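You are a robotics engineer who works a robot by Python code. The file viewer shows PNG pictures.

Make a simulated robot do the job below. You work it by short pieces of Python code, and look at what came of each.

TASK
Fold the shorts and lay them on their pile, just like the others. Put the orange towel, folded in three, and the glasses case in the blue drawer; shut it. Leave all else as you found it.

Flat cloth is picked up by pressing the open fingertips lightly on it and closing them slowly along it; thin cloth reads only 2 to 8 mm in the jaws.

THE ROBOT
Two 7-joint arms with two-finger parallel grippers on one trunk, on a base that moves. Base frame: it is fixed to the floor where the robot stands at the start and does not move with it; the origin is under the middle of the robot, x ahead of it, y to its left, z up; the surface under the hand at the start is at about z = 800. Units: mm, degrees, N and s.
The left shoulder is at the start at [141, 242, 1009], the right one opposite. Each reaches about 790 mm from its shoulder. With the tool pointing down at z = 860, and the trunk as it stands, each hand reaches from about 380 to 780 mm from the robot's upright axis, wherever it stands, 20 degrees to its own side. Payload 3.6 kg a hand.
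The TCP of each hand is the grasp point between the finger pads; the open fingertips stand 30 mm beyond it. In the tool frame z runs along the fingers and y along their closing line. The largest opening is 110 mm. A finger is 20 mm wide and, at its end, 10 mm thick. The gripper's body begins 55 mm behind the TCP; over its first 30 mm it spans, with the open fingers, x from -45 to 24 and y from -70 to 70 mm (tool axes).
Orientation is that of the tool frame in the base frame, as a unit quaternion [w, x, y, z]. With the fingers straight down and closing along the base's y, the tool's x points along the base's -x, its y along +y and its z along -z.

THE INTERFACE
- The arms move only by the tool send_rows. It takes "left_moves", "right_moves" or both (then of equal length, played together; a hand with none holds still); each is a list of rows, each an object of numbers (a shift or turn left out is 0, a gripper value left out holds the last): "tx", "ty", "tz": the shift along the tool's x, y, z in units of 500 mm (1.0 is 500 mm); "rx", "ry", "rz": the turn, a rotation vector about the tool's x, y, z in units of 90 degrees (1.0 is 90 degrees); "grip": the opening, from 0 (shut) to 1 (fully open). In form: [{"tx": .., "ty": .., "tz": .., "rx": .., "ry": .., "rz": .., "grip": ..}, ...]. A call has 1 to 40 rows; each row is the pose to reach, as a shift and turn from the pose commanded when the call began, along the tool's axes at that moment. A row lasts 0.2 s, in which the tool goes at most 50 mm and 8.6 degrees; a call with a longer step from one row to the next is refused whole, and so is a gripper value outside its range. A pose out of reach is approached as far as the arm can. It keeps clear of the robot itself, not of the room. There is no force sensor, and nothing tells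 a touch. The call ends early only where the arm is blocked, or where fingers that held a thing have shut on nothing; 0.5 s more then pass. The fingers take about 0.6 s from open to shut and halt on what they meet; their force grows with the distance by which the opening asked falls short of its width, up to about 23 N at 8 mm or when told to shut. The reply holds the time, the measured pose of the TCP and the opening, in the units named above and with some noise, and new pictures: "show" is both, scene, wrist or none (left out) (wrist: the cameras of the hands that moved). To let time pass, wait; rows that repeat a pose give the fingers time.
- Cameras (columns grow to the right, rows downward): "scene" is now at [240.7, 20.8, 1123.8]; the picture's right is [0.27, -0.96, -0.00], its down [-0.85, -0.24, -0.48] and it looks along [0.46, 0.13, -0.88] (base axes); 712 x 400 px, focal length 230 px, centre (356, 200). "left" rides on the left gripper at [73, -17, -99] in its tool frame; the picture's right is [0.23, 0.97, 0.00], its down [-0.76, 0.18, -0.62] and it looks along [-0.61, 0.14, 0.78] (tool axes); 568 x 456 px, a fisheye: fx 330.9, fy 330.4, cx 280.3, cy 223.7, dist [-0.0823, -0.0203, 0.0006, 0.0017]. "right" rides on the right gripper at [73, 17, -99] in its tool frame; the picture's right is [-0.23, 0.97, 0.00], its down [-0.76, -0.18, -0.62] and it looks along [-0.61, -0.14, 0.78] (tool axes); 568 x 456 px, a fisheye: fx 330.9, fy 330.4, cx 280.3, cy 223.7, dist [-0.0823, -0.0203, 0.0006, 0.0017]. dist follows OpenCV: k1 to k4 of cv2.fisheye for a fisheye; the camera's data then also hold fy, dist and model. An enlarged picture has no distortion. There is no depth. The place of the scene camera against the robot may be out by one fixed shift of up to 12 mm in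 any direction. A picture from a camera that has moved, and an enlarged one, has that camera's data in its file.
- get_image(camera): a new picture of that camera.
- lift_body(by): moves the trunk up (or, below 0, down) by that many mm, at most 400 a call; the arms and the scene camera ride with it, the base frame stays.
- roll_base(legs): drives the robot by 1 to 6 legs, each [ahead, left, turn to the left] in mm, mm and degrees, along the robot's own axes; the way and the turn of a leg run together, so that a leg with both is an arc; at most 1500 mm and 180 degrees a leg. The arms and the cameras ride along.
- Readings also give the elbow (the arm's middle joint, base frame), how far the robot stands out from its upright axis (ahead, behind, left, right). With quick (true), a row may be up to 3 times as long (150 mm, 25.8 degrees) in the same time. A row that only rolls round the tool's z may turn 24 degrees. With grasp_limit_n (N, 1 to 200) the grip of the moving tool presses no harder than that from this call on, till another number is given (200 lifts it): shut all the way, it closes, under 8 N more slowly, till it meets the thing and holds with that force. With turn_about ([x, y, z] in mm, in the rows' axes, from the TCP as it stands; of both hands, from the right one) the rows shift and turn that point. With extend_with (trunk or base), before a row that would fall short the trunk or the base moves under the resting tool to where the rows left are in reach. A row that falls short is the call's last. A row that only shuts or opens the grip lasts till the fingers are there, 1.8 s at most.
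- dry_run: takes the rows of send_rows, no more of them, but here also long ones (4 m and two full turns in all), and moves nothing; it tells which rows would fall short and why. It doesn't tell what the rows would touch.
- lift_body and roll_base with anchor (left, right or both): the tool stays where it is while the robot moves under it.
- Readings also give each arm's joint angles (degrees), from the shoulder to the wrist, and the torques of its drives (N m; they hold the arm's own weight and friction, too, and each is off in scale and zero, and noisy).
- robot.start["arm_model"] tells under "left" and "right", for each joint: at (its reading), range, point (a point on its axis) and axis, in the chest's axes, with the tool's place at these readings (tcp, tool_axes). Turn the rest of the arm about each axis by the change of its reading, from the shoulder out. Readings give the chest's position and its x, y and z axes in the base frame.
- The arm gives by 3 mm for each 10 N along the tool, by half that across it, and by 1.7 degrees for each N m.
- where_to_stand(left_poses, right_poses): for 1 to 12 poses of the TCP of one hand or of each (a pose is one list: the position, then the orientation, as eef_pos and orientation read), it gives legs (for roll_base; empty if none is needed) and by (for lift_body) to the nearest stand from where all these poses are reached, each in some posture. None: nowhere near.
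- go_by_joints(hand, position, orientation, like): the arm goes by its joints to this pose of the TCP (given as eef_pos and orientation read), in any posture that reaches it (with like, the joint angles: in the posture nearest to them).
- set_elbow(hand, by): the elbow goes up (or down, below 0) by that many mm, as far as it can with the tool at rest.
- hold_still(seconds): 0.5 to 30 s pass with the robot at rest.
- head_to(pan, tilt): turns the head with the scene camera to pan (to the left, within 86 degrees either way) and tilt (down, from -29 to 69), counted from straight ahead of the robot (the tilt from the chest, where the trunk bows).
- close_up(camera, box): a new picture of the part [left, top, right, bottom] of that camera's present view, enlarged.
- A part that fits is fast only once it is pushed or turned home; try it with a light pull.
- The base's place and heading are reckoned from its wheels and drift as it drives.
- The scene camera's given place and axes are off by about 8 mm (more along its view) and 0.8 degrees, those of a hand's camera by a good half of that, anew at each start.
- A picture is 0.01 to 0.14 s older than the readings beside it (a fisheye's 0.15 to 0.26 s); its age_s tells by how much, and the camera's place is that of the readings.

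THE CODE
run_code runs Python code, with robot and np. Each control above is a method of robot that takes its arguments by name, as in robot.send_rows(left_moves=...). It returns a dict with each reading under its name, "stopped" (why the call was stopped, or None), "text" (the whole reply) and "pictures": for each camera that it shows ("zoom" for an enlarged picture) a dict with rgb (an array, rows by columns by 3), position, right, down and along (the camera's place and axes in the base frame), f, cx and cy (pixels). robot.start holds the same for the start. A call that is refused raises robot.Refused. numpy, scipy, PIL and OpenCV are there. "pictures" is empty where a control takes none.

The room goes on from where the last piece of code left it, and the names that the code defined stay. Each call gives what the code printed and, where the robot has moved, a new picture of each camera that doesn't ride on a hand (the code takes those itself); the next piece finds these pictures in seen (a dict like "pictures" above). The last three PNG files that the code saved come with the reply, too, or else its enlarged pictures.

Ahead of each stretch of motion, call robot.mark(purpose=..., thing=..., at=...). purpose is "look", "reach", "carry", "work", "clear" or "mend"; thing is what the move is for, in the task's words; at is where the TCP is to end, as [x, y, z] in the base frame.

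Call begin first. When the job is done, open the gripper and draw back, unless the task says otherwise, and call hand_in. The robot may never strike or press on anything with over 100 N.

Request:
begin()

```text
The code runs in /workdir/runs/start0.
time: 0.0
left_eef_pos: [415.1, 341.1, 913.2]
left_orientation: [-0.005, -0.002, 1.0, 0.0]
left_opening: 110.2
left_joint angles: [14.5, 124.0, 9.5, 129.9, 143.6, -84.9, 64.2]
left_joint torques: [5.4, 5.69, 5.47, -2.44, 0.02, -0.07, 0.03]
left_elbow: [186.0, 498.1, 1184.1]
right_eef_pos: [475.8, -149.9, 856.4]
right_orientation: [-0.004, -0.003, 1.0, 0.0]
right_opening: 110.2
right_joint angles: [105.9, 40.7, -77.9, 120.3, -130.7, 124.1, -144.0]
right_joint torques: [12.66, 0.08, 6.12, -0.52, 0.06, -0.02, 0.07]
right_elbow: [396.1, -424.0, 996.8]
trunk travel left (down, up): [-129.0, 634.0]
robot x, y, heading: [3.1, 0.7, 0.0]
stands out: [540.0, 270.0, 580.0, 490.0]
chest position: [123.0, 0.1, 1015.5]
chest axes: [[0.9403, 0.0, -0.3403], [0.0, 1.0, -0.0001], [0.3403, 0.0001, 0.9403]]
head pan, tilt: [15.9, 61.6]
at 0 s; pictures: scene
```

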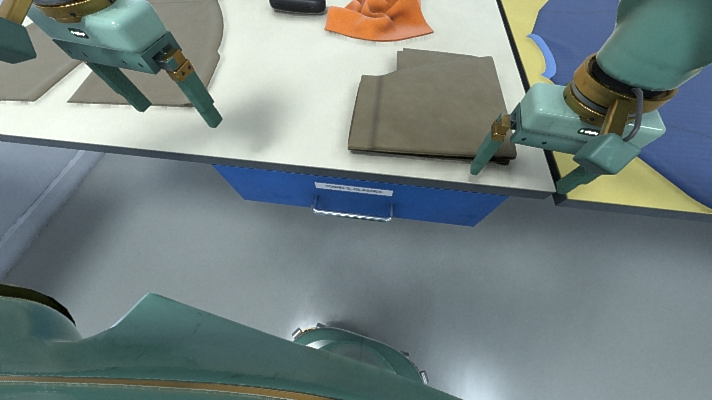

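```python
import numpy as np, cv2, json
from PIL import Image
s=robot.start
for k,v in s.items():
    if k not in('pictures','text'): print(k,v)
print(s['text'])
print({k:{a:b for a,b in v.items() if a!='rgb'} for k,v in s['pictures'].items()})
print([m for m in dir(robot) if not m.startswith('_')])
for c in ('left','right'):
    r=robot.get_image(camera=c)
    p=r['pictures'][c]
    print({a:b for a,b in p.items() if a!='rgb'})
    Image.fromarray(p['rgb']).save(f'{c}0.png')
```

```text
stopped None
time 0.0
left_eef_pos [415.1, 341.1, 913.2]
left_orientation [-0.005, -0.002, 1.0, 0.0]
left_opening 110.2
left_joint angles [14.5, 124.0, 9.5, 129.9, 143.6, -84.9, 64.2]
left_joint torques [5.4, 5.69, 5.47, -2.44, 0.02, -0.07, 0.03]
left_elbow [186.0, 498.1, 1184.1]
right_eef_pos [475.8, -149.9, 856.4]
right_orientation [-0.004, -0.003, 1.0, 0.0]
right_opening 110.2
right_joint angles [105.9, 40.7, -77.9, 120.3, -130.7, 124.1, -144.0]
right_joint torques [12.66, 0.08, 6.12, -0.52, 0.06, -0.02, 0.07]
right_elbow [396.1, -424.0, 996.8]
trunk travel left (down, up) [-129.0, 634.0]
robot x, y, heading [3.1, 0.7, 0.0]
stands out [540.0, 270.0, 580.0, 490.0]
chest position [123.0, 0.1, 1015.5]
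chest axes [[0.9403, 0.0, -0.3403], [0.0, 1.0, -0.0001], [0.3403, 0.0001, 0.9403]]
head pan, tilt [15.9, 61.6]
arm_model {'left': {'at': [14.48, 123.98, 9.46, 129.93, 143.56, -84.86, 64.21], 'range': [[-66.0, 170.0], [-23.0, 147.0], [-147.0, 147.0], [2.0, 144.0], [-164.0, 164.0], [-164.0, 164.0], [-172.0, 172.0]], 'point': [[19.2, 173.6, 0.1], [19.2, 241.6, 0.1], [6.1, 319.2, 50.8], [2.4, 497.7, 180.0], [89.8, 459.0, 194.0], [245.7, 340.9, 182.9], [264.0, 341.0, 131.0]], 'axis': [[0.0, -1.0, -0.0001], [0.9681, 0.0, 0.2507], [0.1402, -0.8292, -0.5411], [0.3641, 0.5513, -0.7506], [-0.796, 0.6026, 0.0565], [-0.9005, -0.3794, 0.2126], [-0.3324, -0.0009, 0.9431]], 'slides': [False, False, False, False, False, False, False], 'tcp': [308.9, 341.1, 3.7], 'tool_axes': [[-0.9431, -0.0028, -0.3324], [-0.0029, 1.0, -0.0001], [0.3324, 0.0009, -0.9431]]}, 'right': {'at': [105.87, 40.71, -77.94, 120.31, -130.74, 124.07, -144.05], 'range': [[-66.0, 170.0], [-23.0, 147.0], [-147.0, 147.0], [2.0, 144.0], [-164.0, 164.0], [-164.0, 164.0], [-172.0, 172.0]], 'point': [[19.3, -173.8, 0.1], [19.3, -241.8, 0.1], [87.5, -302.8, 19.5], [262.9, -423.7, 75.8], [299.8, -339.9, 106.8], [321.8, -150.1, 149.9], [340.1, -150.1, 98.0]], 'axis': [[0.0, -1.0, -0.0001], [0.2741, 0.0001, -0.9617], [0.729, -0.6522, 0.2077], [-0.3991, -0.1585, 0.9031], [0.1121, 0.9691, 0.2196], [-0.3154, 0.6983, -0.6426], [0.334, -0.0003, -0.9426]], 'slides': [False, False, False, False, False, False, False], 'tcp': [385.2, -150.1, -29.2], 'tool_axes': [[-0.9426, -0.005, -0.334], [-0.0046, 1.0, -0.002], [0.334, -0.0003, -0.9426]]}}
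time: 0.0
left_eef_pos: [415.1, 341.1, 913.2]
left_orientation: [-0.005, -0.002, 1.0, 0.0]
left_opening: 110.2
left_joint angles: [14.5, 124.0, 9.5, 129.9, 143.6, -84.9, 64.2]
left_joint torques: [5.4, 5.69, 5.47, -2.44, 0.02, -0.07, 0.03]
left_elbow: [186.0, 498.1, 1184.1]
right_eef_pos: [475.8, -149.9, 856.4]
right_orientation: [-0.004, -0.003, 1.0, 0.0]
right_opening: 110.2
right_joint angles: [105.9, 40.7, -77.9, 120.3, -130.7, 124.1, -144.0]
right_joint torques: [12.66, 0.08, 6.12, -0.52, 0.06, -0.02, 0.07]
right_elbow: [396.1, -424.0, 996.8]
trunk travel left (down, up): [-129.0, 634.0]
robot x, y, heading: [3.1, 0.7, 0.0]
stands out: [540.0, 270.0, 580.0, 490.0]
chest position: [123.0, 0.1, 1015.5]
chest axes: [[0.9403, 0.0, -0.3403], [0.0, 1.0, -0.0001], [0.3403, 0.0001, 0.9403]]
head pan, tilt: [15.9, 61.6]
{'scene': {'position': array([ 240.7,   20.8, 1123.8]), 'right': array([ 2.744e-01, -9.616e-01, -1.000e-04]), 'down': array([-0.8461, -0.2414, -0.4753]), 'along': array([ 0.457 ,  0.1305, -0.8798]), 'f': 230.4, 'cx': 356.0, 'cy': 200.0, 'age_s': 0.037}, 'right': {'position': array([ 403.1, -134.2,  956.7]), 'right': array([ 0.2236,  0.9747, -0.0023]), 'down': array([ 0.7673, -0.1746,  0.6172]), 'along': array([ 0.6011, -0.1397, -0.7868]), 'f': 330.9, 'cx': 280.3, 'cy': 223.7, 'fy': 330.4, 'dist': array([-0.0823, -0.0203,  0.0006,  0.0017]), 'model': 'fisheye', 'age_s': 0.196}, 'left': {'position': array([ 343.6,  324.6, 1013.1]), 'right': array([-0.2287,  0.9735,  0.0028]), 'down': array([0.7673, 0.1786, 0.6158]), 'along': array([ 0.599 ,  0.143 , -0.7878]), 'f': 330.9, 'cx': 280.3, 'cy': 223.7, 'fy': 330.4, 'dist': array([-0.0823, -0.0203,  0.0006,  0.0017]), 'model': 'fisheye', 'age_s': 0.203}}
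['Refused', 'start']
{'position': array([ 343.6,  324.6, 1013.1]), 'right': array([-0.2287,  0.9735,  0.0028]), 'down': array([0.7673, 0.1786, 0.6158]), 'along': array([ 0.599 ,  0.143 , -0.7878]), 'f': 330.9, 'cx': 280.3, 'cy': 223.7, 'fy': 330.4, 'dist': array([-0.0823, -0.0203,  0.0006,  0.0017]), 'model': 'fisheye', 'age_s': 0.203}
{'position': array([ 403.1, -134.2,  956.7]), 'right': array([ 0.2236,  0.9747, -0.0023]), 'down': array([ 0.7673, -0.1746,  0.6172]), 'along': array([ 0.6011, -0.1397, -0.7868]), 'f': 330.9, 'cx': 280.3, 'cy': 223.7, 'fy': 330.4, 'dist': array([-0.0823, -0.0203,  0.0006,  0.0017]), 'model': 'fisheye', 'age_s': 0.196}
at 0 s; pictures: left0.png, right0.png
```

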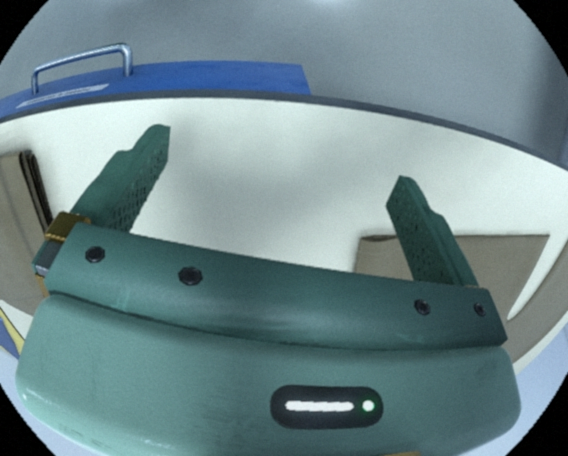

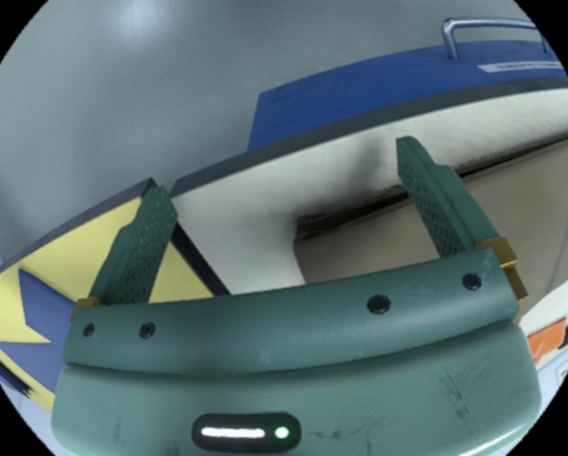

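```python
robot.mark(purpose="look",thing="the table with shorts, pile, towel and glasses case",at=[475.8,-149.9,856.4])
r=robot.head_to(pan=12,tilt=35)
p=r['pictures']['scene']; print({a:b for a,b in p.items() if a!='rgb'})
Image.fromarray(p['rgb']).resize((1424,800),Image.LANCZOS).save('s1.png')
P1=p
```

```text
{'position': array([ 272.2,   22.3, 1166.7]), 'right': array([ 2.084e-01, -9.780e-01, -1.000e-04]), 'down': array([-0.5617, -0.1196, -0.8186]), 'along': array([ 0.8006,  0.1706, -0.5743]), 'f': 230.4, 'cx': 356.0, 'cy': 200.0, 'age_s': 0.043}
at 1 s; pictures: scene, s1.png
```

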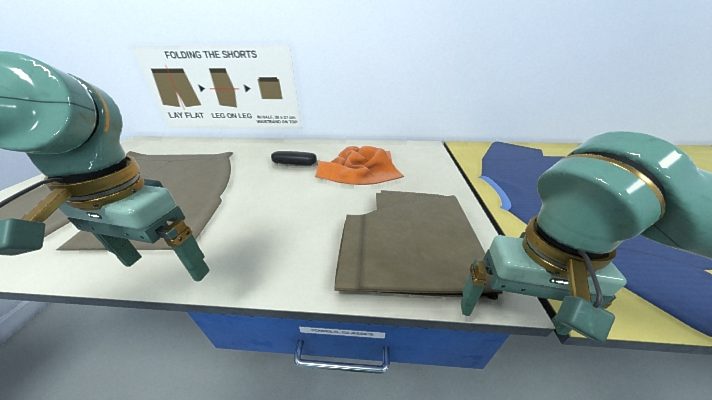

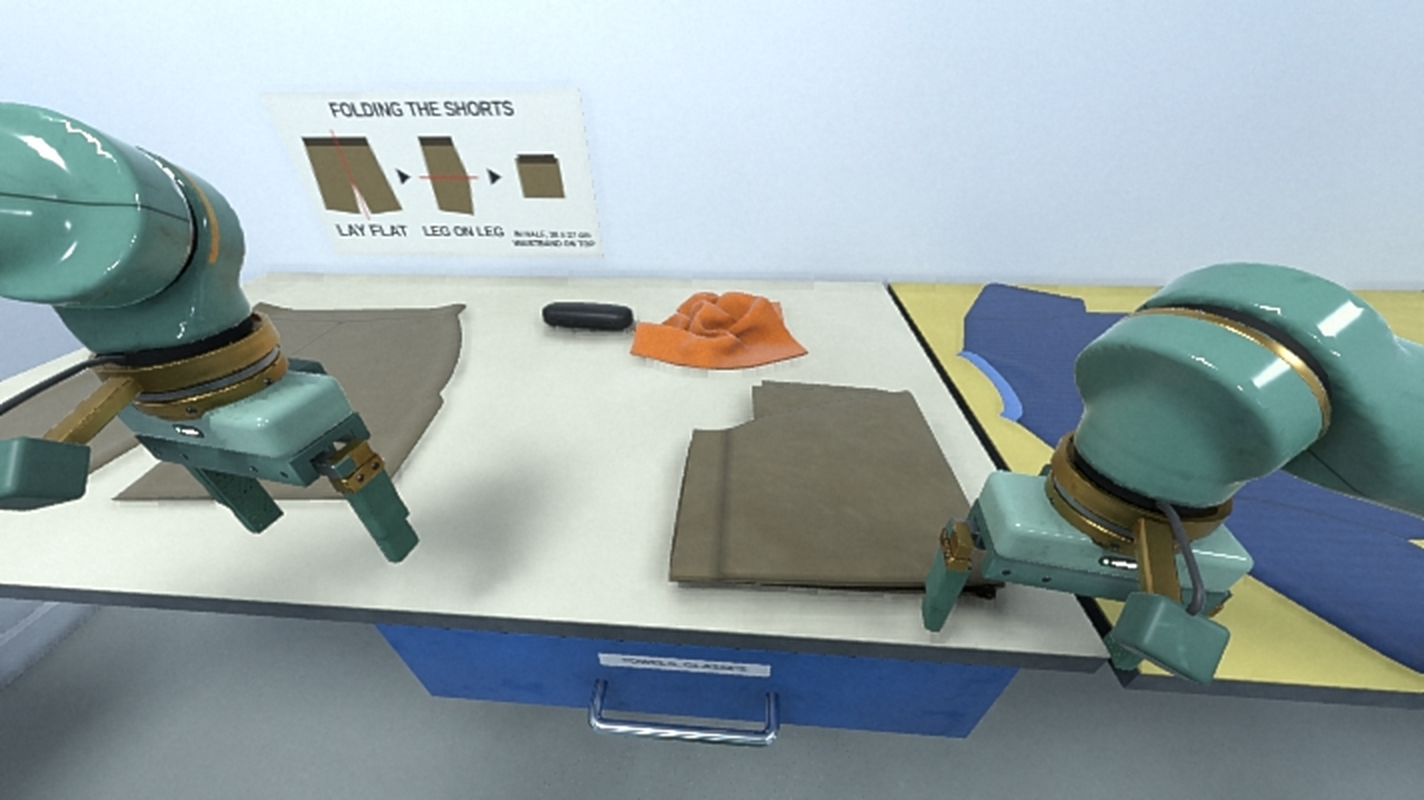

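```python
def cu(cam,box,name):
    r=robot.close_up(camera=cam,box=box)
    p=r['pictures']['zoom']
    Image.fromarray(p['rgb']).save(name)
    return p
z1=cu('scene',[125,35,310,135],'z1.png')
z2=cu('scene',[320,175,520,310],'z2.png')
z3=cu('scene',[260,125,420,200],'z3.png')
print(z1['rgb'].shape,{a:b for a,b in z1.items() if a!='rgb'})
```

```text
(400, 712, 3) {'position': array([ 272.2,   22.3, 1166.7]), 'right': array([ 2.084e-01, -9.780e-01, -1.000e-04]), 'down': array([-0.5617, -0.1196, -0.8186]), 'along': array([ 0.8006,  0.1706, -0.5743]), 'f': 886.6, 'cx': 889.0, 'cy': 642.6, 'age_s': 0.043}
at 1 s; pictures: z1.png, z2.png, z3.png
```

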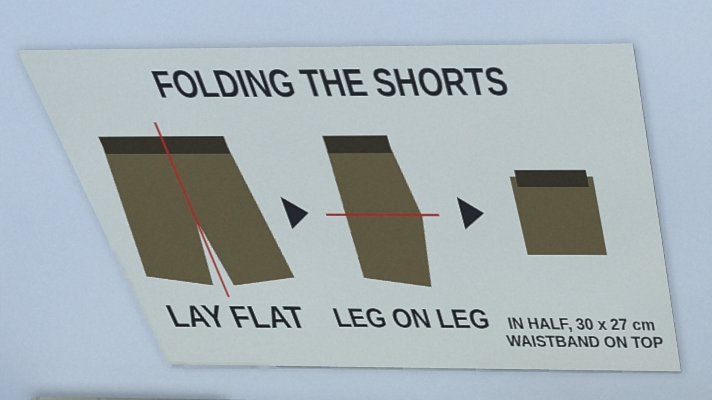

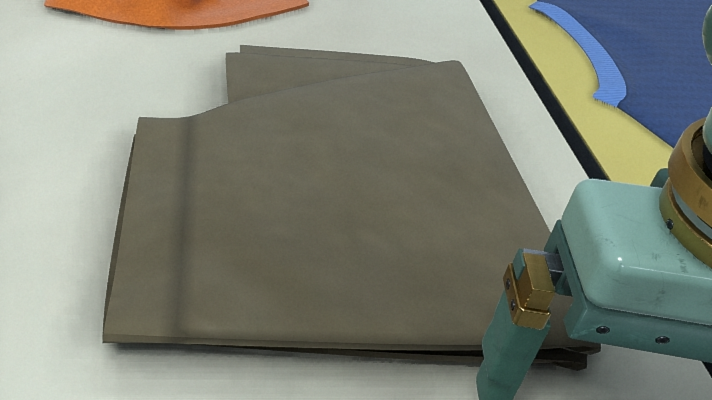

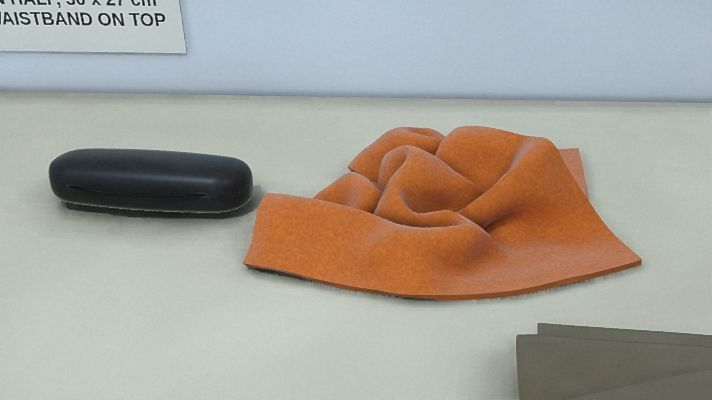

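```python
def ray(p,u,v):
    if p.get('model')=='fisheye':
        K=np.array([[p['f'],0,p['cx']],[0,p['fy'],p['cy']],[0,0,1.]])
        x=cv2.fisheye.undistortPoints(np.array([[[u,v]]],float),K,np.array(p['dist'],float))[0,0]
    else: x=np.array([(u-p['cx'])/p['f'],(v-p['cy'])/p['f']])
    d=np.array(p['right'])*x[0]+np.array(p['down'])*x[1]+np.array(p['along'])
    return d/np.linalg.norm(d)
def gp(p,u,v,z=800):
    d=ray(p,u,v); o=np.array(p['position'],float)
    return o+d*(z-o[2])/d[2]
def proj(p,X):
    X=np.asarray(X,float); d=X-np.array(p['position'])
    x=d@np.array(p['right']);y=d@np.array(p['down']);z=d@np.array(p['along'])
    if p.get('model')=='fisheye':
        r=np.hypot(x,y)+1e-9; th=np.arctan2(r,z); k=p['dist']
        td=th*(1+k[0]*th**2+k[1]*th**4+k[2]*th**6+k[3]*th**8)
        u=p['cx']+p['f']*td*x/r; v=p['cy']+p['fy']*td*y/r
        bad=th>1.25
    else:
        u=p['cx']+p['f']*x/z; v=p['cy']+p['f']*y/z; bad=z<=1
    return np.stack([np.where(bad,-1e4,u),np.where(bad,-1e4,v)],-1)
def ortho(ps,xr,yr,z=800,sc=1.0,name='o.png',grid=100,marks=()):
    if isinstance(ps,dict): ps=[ps]
    H=int((xr[1]-xr[0])*sc);W=int((yr[1]-yr[0])*sc)
    xs=xr[1]-(np.arange(H)+.5)/sc; ys=yr[1]-(np.arange(W)+.5)/sc
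    X=np.stack(np.broadcast_arrays(xs[:,None],ys[None,:],np.array(float(z))),-1)
    out=np.zeros((H,W,3),np.uint8)
    for p in ps:
        uv=proj(p,X).astype(np.float32)
        h,w=p['rgb'].shape[:2]
        im=cv2.remap(p['rgb'],uv[...,0],uv[...,1],cv2.INTER_CUBIC)
        m=(uv[...,0]>=1)&(uv[...,0]<w-2)&(uv[...,1]>=1)&(uv[...,1]<h-2)
        out[m]=im[m]
    raw=out.copy()
    if grid:
        ov=out.copy()
        for x in range(int(np.ceil(xr[0]/grid))*grid,int(xr[1])+1,grid):
            r_=int((xr[1]-x)*sc); cv2.line(ov,(0,r_),(W,r_),(255,0,0),1)
        for y in range(int(np.ceil(yr[0]/grid))*grid,int(yr[1])+1,grid):
            c=int((yr[1]-y)*sc); cv2.line(ov,(c,0),(c,H),(255,0,0),1)
        out=cv2.addWeighted(out,.7,ov,.3,0)
        for x in range(int(np.ceil(xr[0]/grid))*grid,int(xr[1])+1,grid):
            cv2.putText(out,str(x),(2,int((xr[1]-x)*sc)-2),0,.4,(255,0,0),1)
        for y in range(int(np.ceil(yr[0]/grid))*grid,int(yr[1])+1,grid):
            cv2.putText(out,str(y),(int((yr[1]-y)*sc)+2,12),0,.4,(255,0,0),1)
    for m in marks:
        cv2.circle(out,(int((yr[1]-m[1])*sc),int((xr[1]-m[0])*sc)),3,(0,255,0),-1)
    if name: Image.fromarray(out).save(name)
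    return raw
def tiles(cam='scene',box=(0,0,712,400),nx=3,ny=3):
    L=[]
    w=(box[2]-box[0])/nx;h=(box[3]-box[1])/ny
    for j in range(ny):
        for i in range(nx):
            b=[max(0,int(box[0]+i*w-4)),max(0,int(box[1]+j*h-4)),min(712 if cam=='scene' else 568,int(box[0]+(i+1)*w+4)),min(400 if cam=='scene' else 456,int(box[1]+(j+1)*h+4))]
            L.append(robot.close_up(camera=cam,box=b)['pictures']['zoom'])
    return L
T1=tiles()
ortho(T1,(300,1200),(-450,1100),name='o1.png',sc=0.9)
robot.mark(purpose="look",thing="the shorts",at=[415.1,341.1,913.2])
r=robot.head_to(pan=45,tilt=35)
P2=r['pictures']['scene']
T2=tiles()
ortho(T2,(300,1200),(-100,1300),name='o2.png',sc=1)
```

```text
at 3 s; pictures: scene, o1.png, o2.png
```

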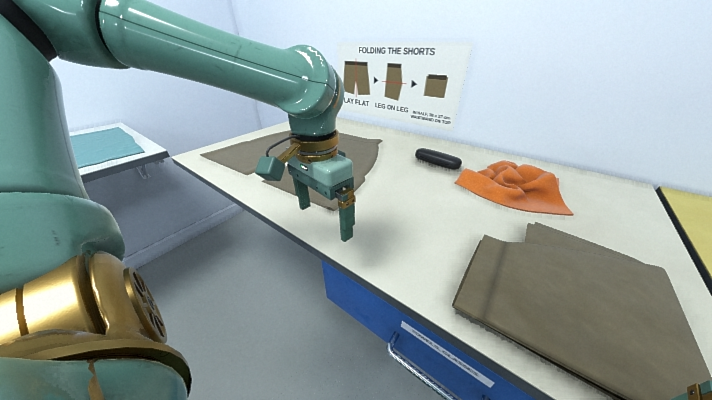

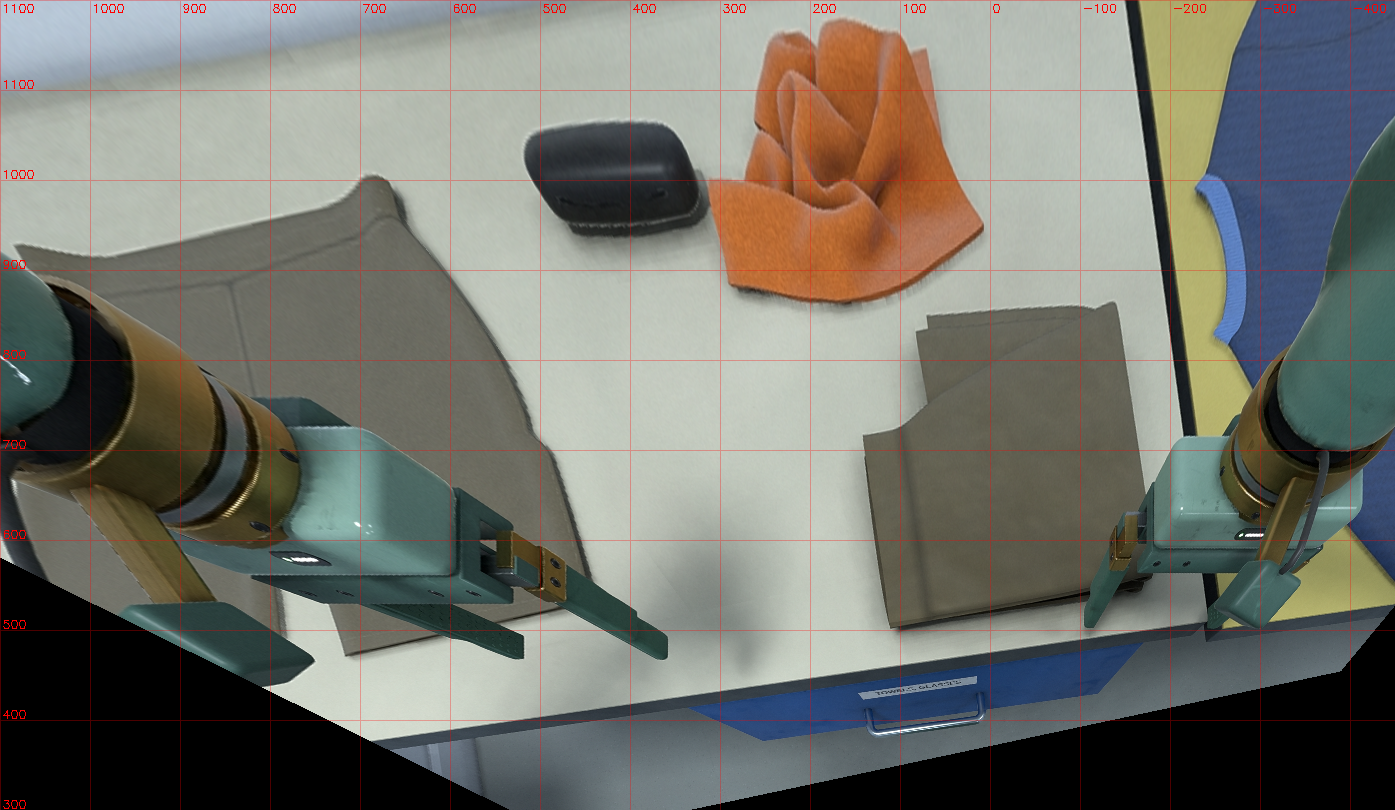

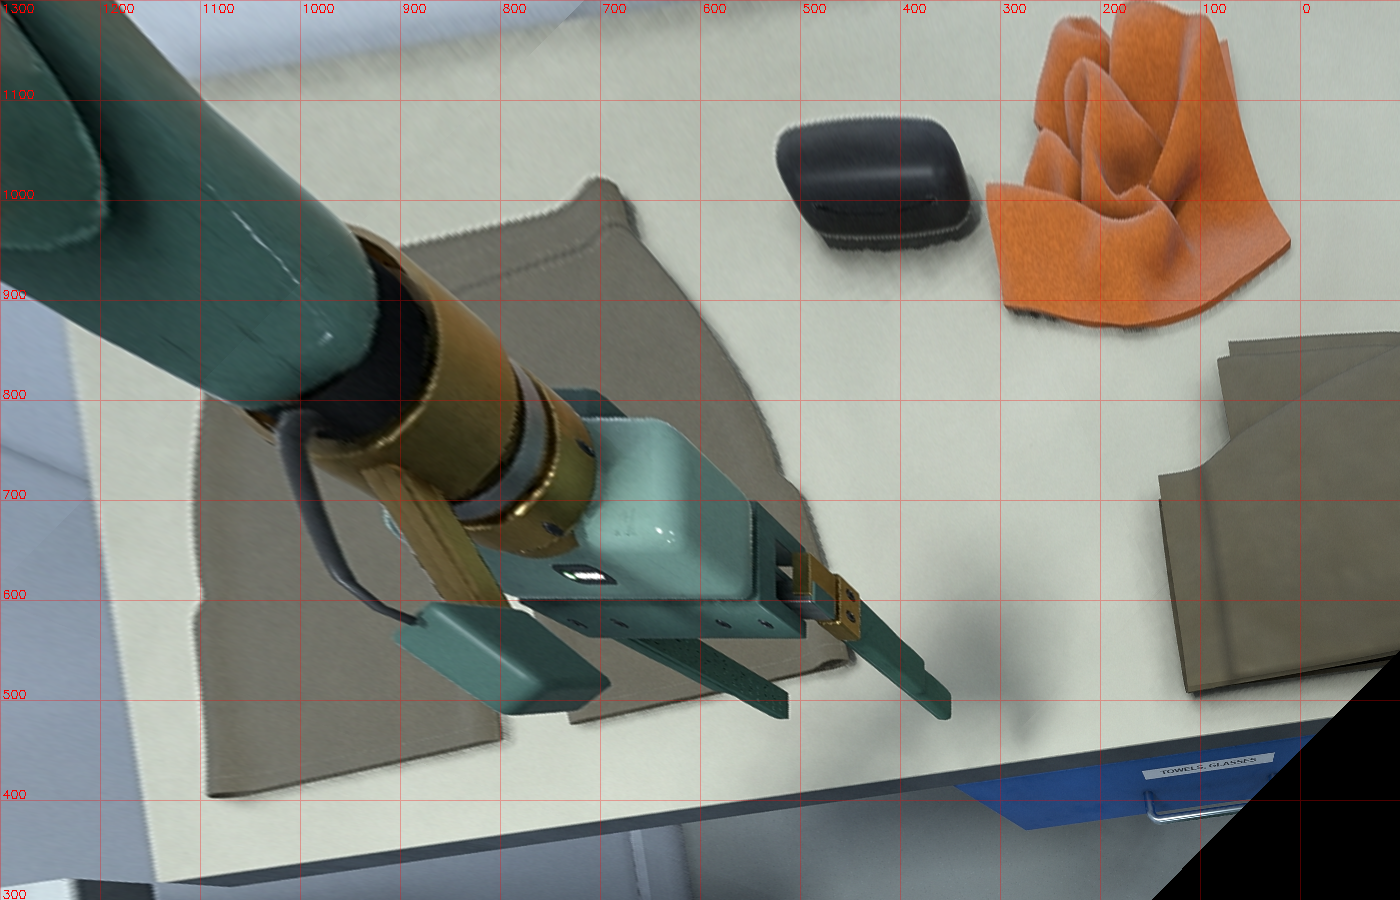

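```python
from scipy.spatial.transform import Rotation as Rot
def q2R(q): return Rot.from_quat([q[1],q[2],q[3],q[0]]).as_matrix()
def R2q(R):
    q=Rot.from_matrix(R).as_quat(); return [float(q[3]),float(q[0]),float(q[1]),float(q[2])]
def tips(st,h):
    R=q2R(st[h+'_orientation']);p=np.array(st[h+'_eef_pos']);w=st[h+'_opening']/2
    return np.array([p+R@np.array([sx*10,sy*(w+t),30]) for sy in(-1,1) for sx,t in((-1,0),(1,0),(1,10),(-1,10))])
def overlay(p,pts,name,col=(255,0,0),up=1):
    im=p['rgb'].copy()
    if up!=1: im=cv2.resize(im,None,fx=up,fy=up,interpolation=cv2.INTER_CUBIC)
    for u,v in proj(p,np.array(pts)): cv2.circle(im,(int(round(u*up)),int(round(v*up))),2,col,-1)
    if name: Image.fromarray(im).save(name)
    return im
za=cu('scene',[280,185,385,250],'a.png')
overlay(za,tips(r,'left'),'a.png')
zb=cu('scene',[440,215,712,400],'b.png')
zc=cu('scene',[60,90,260,210],'c.png')
for nm,pp in (('L',za),): print(proj(pp,tips(r,'left')).round(0))
```

```text
[[428. 358.]
 [372. 396.]
 [397. 416.]
 [453. 376.]
 [194. 181.]
 [140. 209.]
 [122. 195.]
 [176. 168.]]
at 3 s; pictures: a.png, b.png, c.png
```

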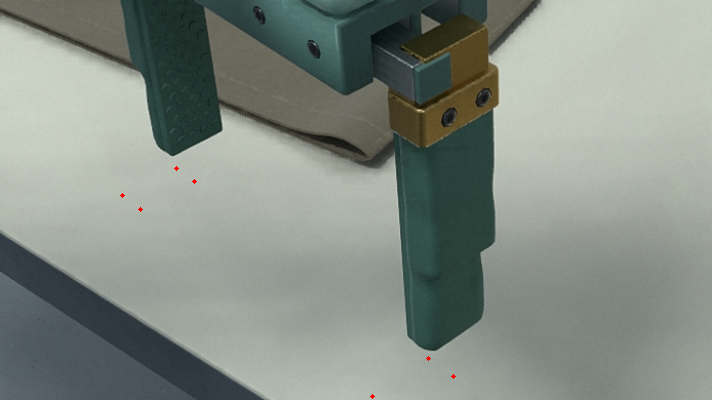

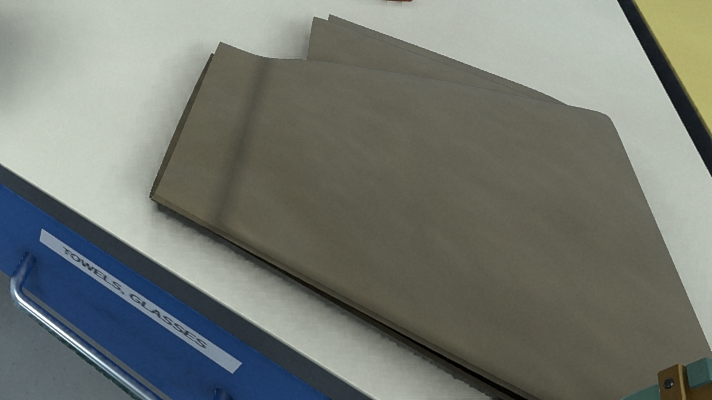

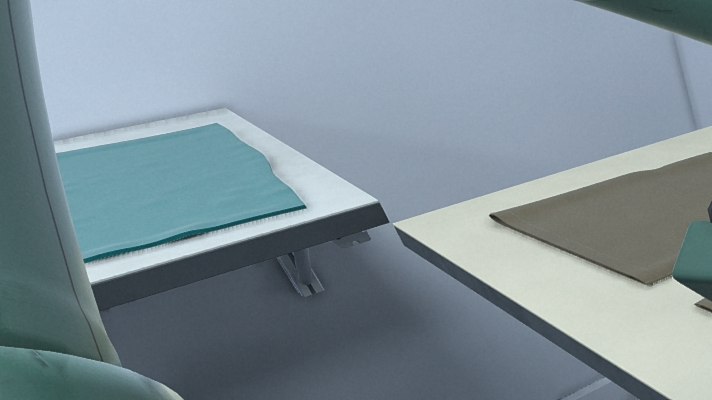

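```python
def mosaic(P,T,k=3):
    h,w=P['rgb'].shape[:2]
    M=dict(P); M['f']=P['f']*k; M['cx']=P['cx']*k; M['cy']=P['cy']*k
    out=cv2.resize(P['rgb'],None,fx=k,fy=k,interpolation=cv2.INTER_CUBIC)
    U,V=np.meshgrid(np.arange(w*k)+.5,np.arange(h*k)+.5)
    for t in T:
        u=((U-M['cx'])/M['f']*t['f']+t['cx']-.5).astype(np.float32); v=((V-M['cy'])/M['f']*t['f']+t['cy']-.5).astype(np.float32)
        hh,ww=t['rgb'].shape[:2]
        m=(u>=0)&(u<ww-1)&(v>=0)&(v<hh-1)
        out[m]=cv2.remap(t['rgb'],u,v,cv2.INTER_CUBIC)[m]
    M['rgb']=out
    return M
M1=mosaic(P1,T1);M2=mosaic(P2,T2);M0=mosaic(s['pictures']['scene'],[])
def crops(items,name,half=50,up=4,cols=4):
    ims=[]
    for p,(u,v) in items:
        u=int(u);v=int(v)
        pad=cv2.copyMakeBorder(p['rgb'],half,half,half,half,cv2.BORDER_CONSTANT)
        c=cv2.resize(pad[v:v+2*half,u:u+2*half],None,fx=up,fy=up,interpolation=cv2.INTER_CUBIC)
        c=(255*(c/255.)**0.75).astype(np.uint8)
        st=20 if half<=60 else 50
        for a in range((u-half)//st*st+st,u+half,st):
            x=(a-u+half)*up; cv2.line(c,(x,0),(x,8),(255,0,0),1); cv2.putText(c,str(a),(x-12,20),0,.35,(255,0,0),1)
        for b in range((v-half)//st*st+st,v+half,st):
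            y=(b-v+half)*up; cv2.line(c,(0,y),(8,y),(255,0,0),1); cv2.putText(c,str(b),(10,y+4),0,.35,(255,0,0),1)
            for a in range((u-half)//st*st+st,u+half,st): cv2.circle(c,((a-u+half)*up,y),1,(255,0,0),-1)
        ims.append(c)
    while len(ims)%cols: ims.append(np.zeros_like(ims[0]))
    Image.fromarray(np.vstack([np.hstack(ims[i:i+cols]) for i in range(0,len(ims),cols)])).save(name)
crops([(M1,(390,780)),(M1,(598,825)),(M1,(1402,930)),(M1,(1690,985)),(M0,(425,315)),(M0,(642,365)),(M0,(1428,505)),(M0,(1690,560)),(M2,(912,615)),(M2,(1040,710))],'a.png',half=45,up=4)
for M in (M1,M0,M2):
    print(proj(M,tips(s,'left')).round(0).tolist(),proj(M,tips(s,'right')).round(0).tolist())
print({a:b for a,b in P2.items() if a!='rgb'})
for k in r:
    if k not in('text','pictures'): print(k,r[k])
```

```text
[[595.0, 840.0], [561.0, 877.0], [580.0, 881.0], [613.0, 844.0], [406.0, 802.0], [365.0, 835.0], [349.0, 831.0], [390.0, 799.0]] [[1631.0, 992.0], [1651.0, 1037.0], [1676.0, 1042.0], [1654.0, 996.0], [1385.0, 945.0], [1392.0, 986.0], [1370.0, 981.0], [1364.0, 942.0]]
[[641.0, 379.0], [617.0, 409.0], [635.0, 413.0], [659.0, 383.0], [445.0, 336.0], [417.0, 363.0], [400.0, 359.0], [429.0, 332.0]] [[1639.0, 577.0], [1644.0, 611.0], [1666.0, 616.0], [1660.0, 581.0], [1412.0, 527.0], [1410.0, 559.0], [1390.0, 554.0], [1392.0, 523.0]]
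[[1032.0, 729.0], [1006.0, 748.0], [1018.0, 758.0], [1045.0, 739.0], [918.0, 643.0], [892.0, 657.0], [884.0, 650.0], [909.0, 637.0]] [[2543.0, 1773.0], [2590.0, 1893.0], [2678.0, 1959.0], [2624.0, 1830.0], [1919.0, 1329.0], [1920.0, 1392.0], [1878.0, 1360.0], [1879.0, 1300.0]]
{'position': array([ 243.3,   75.4, 1166.8]), 'right': array([ 7.077e-01, -7.065e-01, -4.000e-04]), 'down': array([-0.4059, -0.4061, -0.8188]), 'along': array([ 0.5783,  0.5796, -0.5741]), 'f': 230.4, 'cx': 356.0, 'cy': 200.0, 'age_s': 0.051}
stopped None
time 2.7
left_eef_pos [415.1, 341.1, 913.2]
left_orientation [-0.005, -0.002, 1.0, 0.0]
left_opening 110.2
left_joint angles [14.5, 124.0, 9.5, 129.9, 143.6, -84.9, 64.2]
left_joint torques [5.52, 5.65, 5.48, -2.46, 0.03, -0.06, 0.03]
left_elbow [186.0, 498.1, 1184.1]
right_eef_pos [475.8, -149.9, 856.4]
right_orientation [-0.004, -0.003, 1.0, 0.0]
right_opening 110.2
right_joint angles [105.9, 40.7, -77.9, 120.3, -130.7, 124.1, -144.0]
right_joint torques [12.7, -0.04, 6.29, -0.34, 0.08, -0.05, 0.04]
right_elbow [396.1, -424.0, 996.8]
trunk travel left (down, up) [-129.0, 634.0]
robot x, y, heading [3.1, 0.7, 0.0]
stands out [540.0, 270.0, 580.0, 490.0]
chest position [123.0, 0.1, 1015.5]
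chest axes [[0.9403, 0.0, -0.3403], [0.0, 1.0, -0.0001], [0.3403, 0.0001, 0.9403]]
head pan, tilt [45.1, 35.0]
at 3 s; pictures: a.png
```

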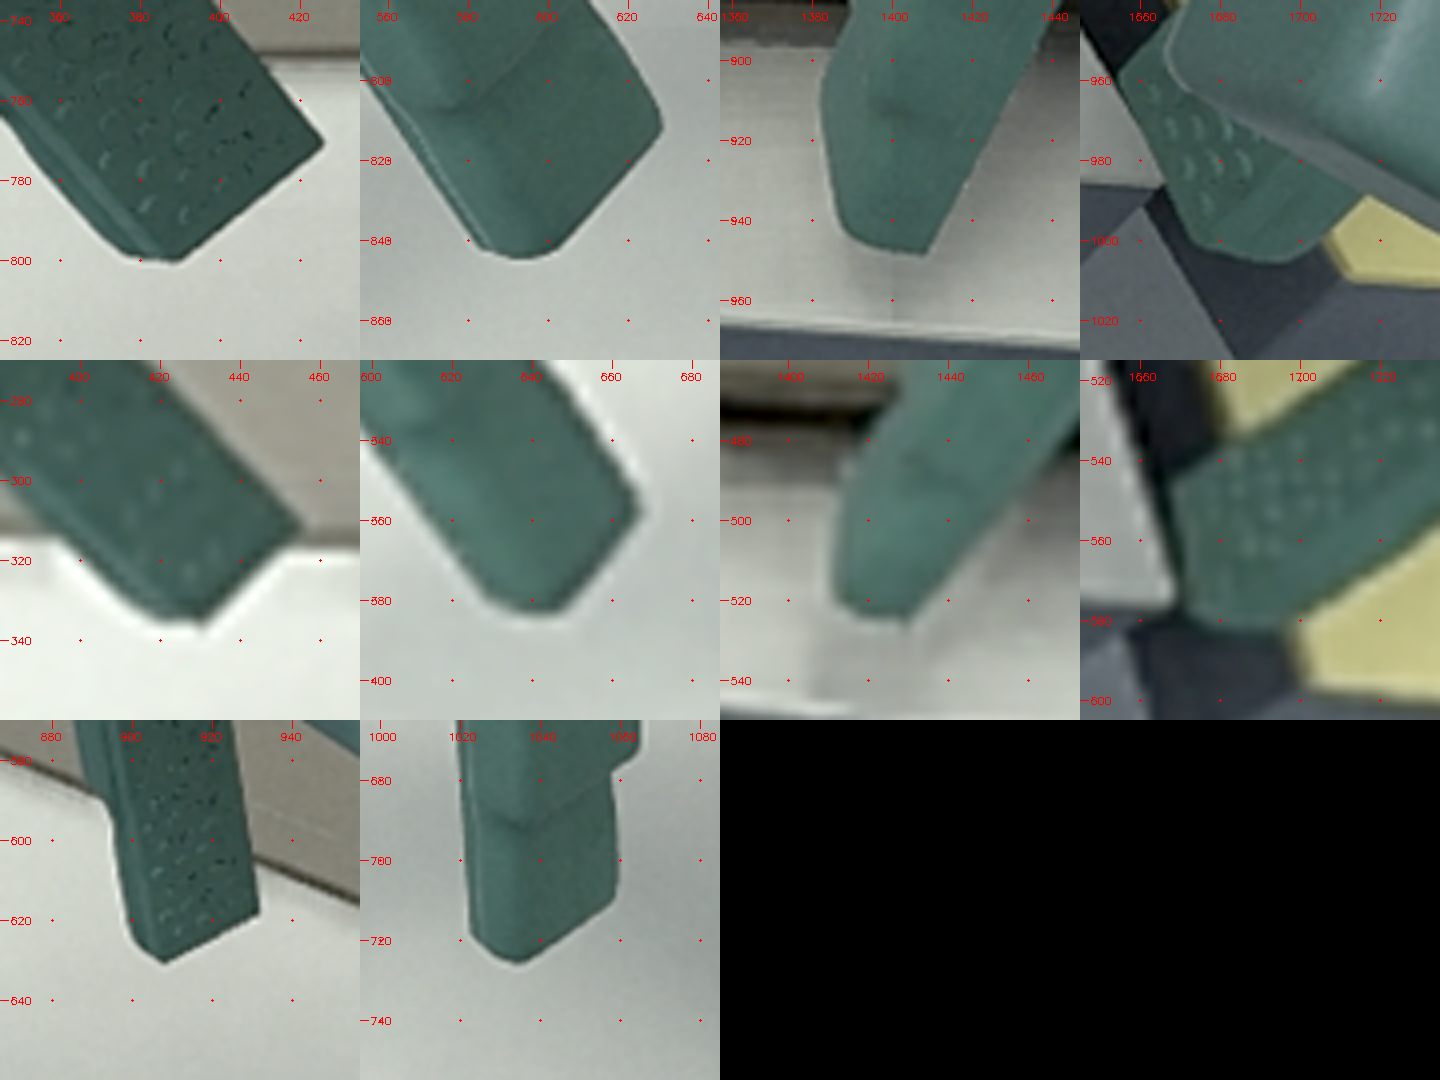

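```python
def up_fish(p,k=3):
    M=dict(p); M['f']=p['f']*k; M['fy']=p['fy']*k; M['cx']=(p['cx']+.5)*k; M['cy']=(p['cy']+.5)*k
    M['rgb']=cv2.resize(p['rgb'],None,fx=k,fy=k,interpolation=cv2.INTER_CUBIC); return M
def avg(cam,n=4):
    L=[robot.get_image(camera=cam)['pictures'][cam] for _ in range(n)]
    p=dict(L[0]); p['rgb']=np.mean([l['rgb'] for l in L],0).astype(np.uint8); return p
HL=up_fish(avg('left'));HR=up_fish(avg('right'))
crops([(HL,(485,390)),(HL,(1210,545)),(HL,(1080,712)),(HL,(1645,705)),(HL,(908,197)),(HL,(85,452)),
       (HR,(480,570)),(HR,(1220,420)),(HR,(528,550)),(HR,(780,280)),(HR,(1440,205)),(HR,(2*520,1*600))],'a.png',half=45,up=4)
print(proj(HL,tips(s,'left')).round(0).tolist(),proj(HR,tips(s,'right')).round(0).tolist())
Image.fromarray(M1['rgb']).save('m1.png');Image.fromarray(M2['rgb']).save('m2.png')
```

```text
[[483.0, 517.0], [489.0, 403.0], [429.0, 396.0], [427.0, 508.0], [1143.0, 642.0], [1189.0, 545.0], [1240.0, 559.0], [1193.0, 653.0]] [[547.0, 646.0], [501.0, 549.0], [451.0, 563.0], [498.0, 656.0], [1204.0, 519.0], [1197.0, 406.0], [1256.0, 398.0], [1260.0, 510.0]]
at 3 s; pictures: a.png
```

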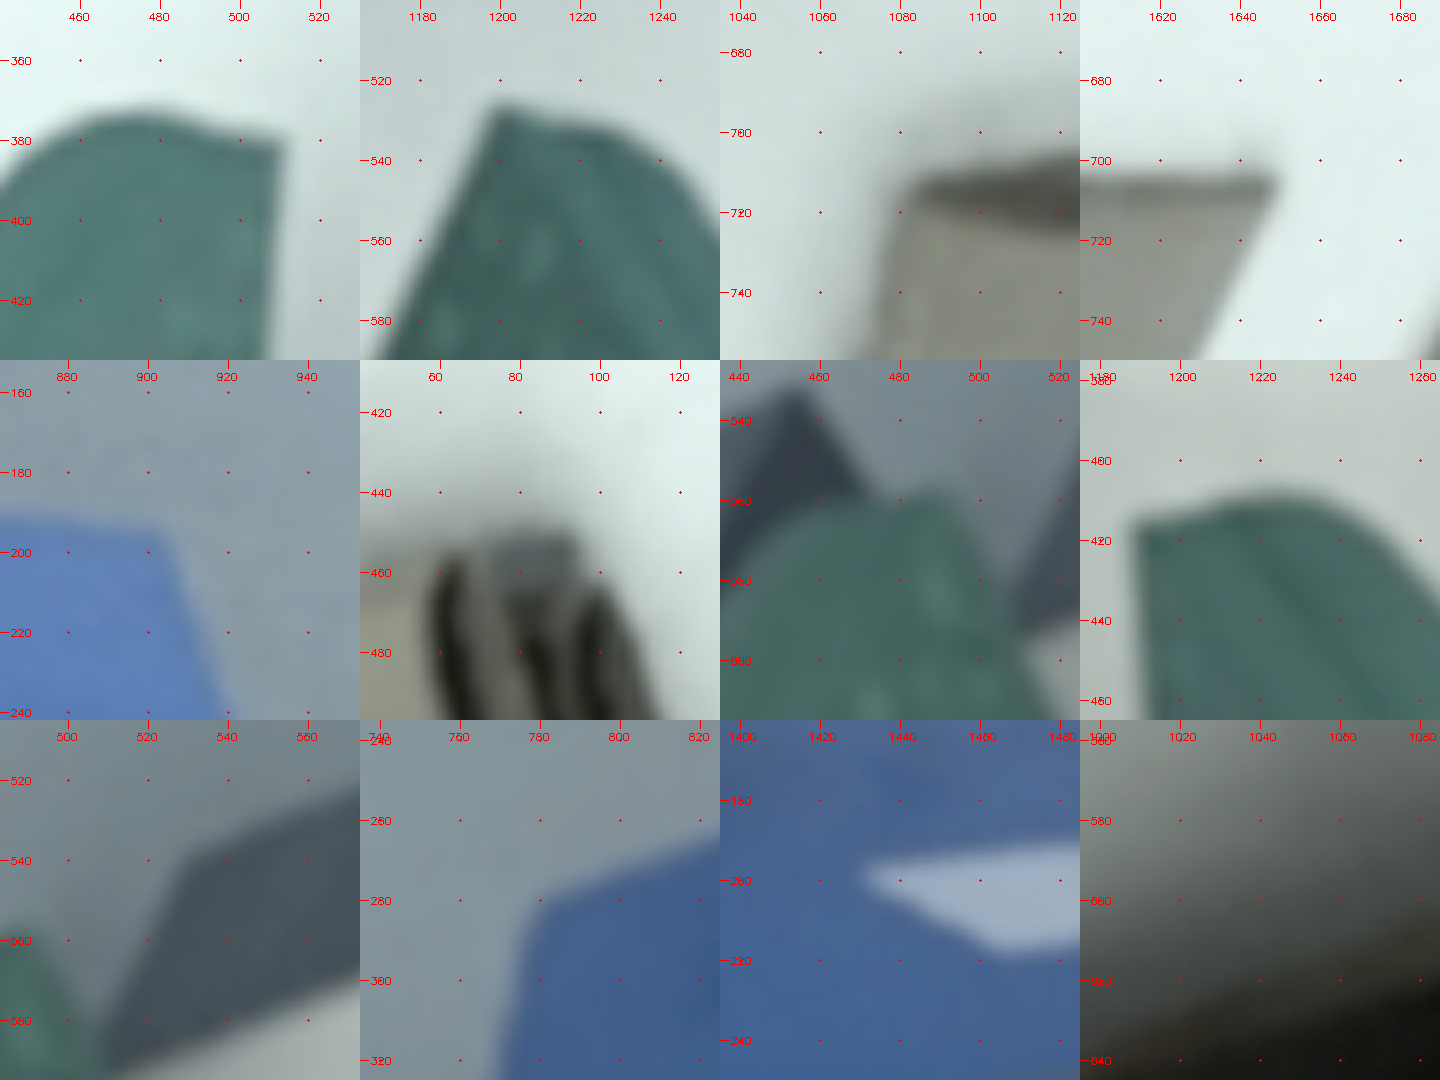

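```python
def P3(M,X): return proj(M,np.array(X,float))
f1={'hemRo':None,'hemRi':(170,748),'drL':(648,1043),'drR':(1450,1105),'labBR':(1152,1016),'labTL':(897,980),'pileNL':(1005,868),'pileFL':(1040,645),'towL':(945,530),'towR':(1210,528),'hem2':(1143,570),'signBR':(905,383),'signTR':(868,135),'tabFR':(1658,988)}
items=[(M1,v) for k,v in f1.items() if v]
print([k for k,v in f1.items() if v])
crops(items,'a.png',half=30,up=5,cols=5)
f2={'hemRo':(1005,628),'hemRi':(832,549),'drL':(977,882),'labBR':(1470,1162),'labTL':(1203,960),'pileNL':(1358,913),'pileFL':(1455,703),'towL':(1367,548),'towR':(1720,644),'hem2':(1590,665),'signBR':(1352,383),'signTR':(1415,125),'hemLo':(600,463),'tabFL':(515,470)}
crops([(M2,v) for v in f2.values()],'b.png',half=30,up=5,cols=5)
f0={'hemRo':(585,318),'hemRi':(203,305),'drL':(735,598),'drR':(1420,678),'labBR':(1175,588),'labTL':(945,545),'pileNL':(1045,447),'pileFL':(1085,225),'towL':(975,88),'towR':(1302,97),'hem2':(1212,145),'tabFR':(1668,576)}
crops([(M0,v) for v in f0.values()],'c.png',half=30,up=5,cols=5)
```

```text
['hemRi', 'drL', 'drR', 'labBR', 'labTL', 'pileNL', 'pileFL', 'towL', 'towR', 'hem2', 'signBR', 'signTR', 'tabFR']
at 3 s; pictures: a.png, b.png, c.png
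```

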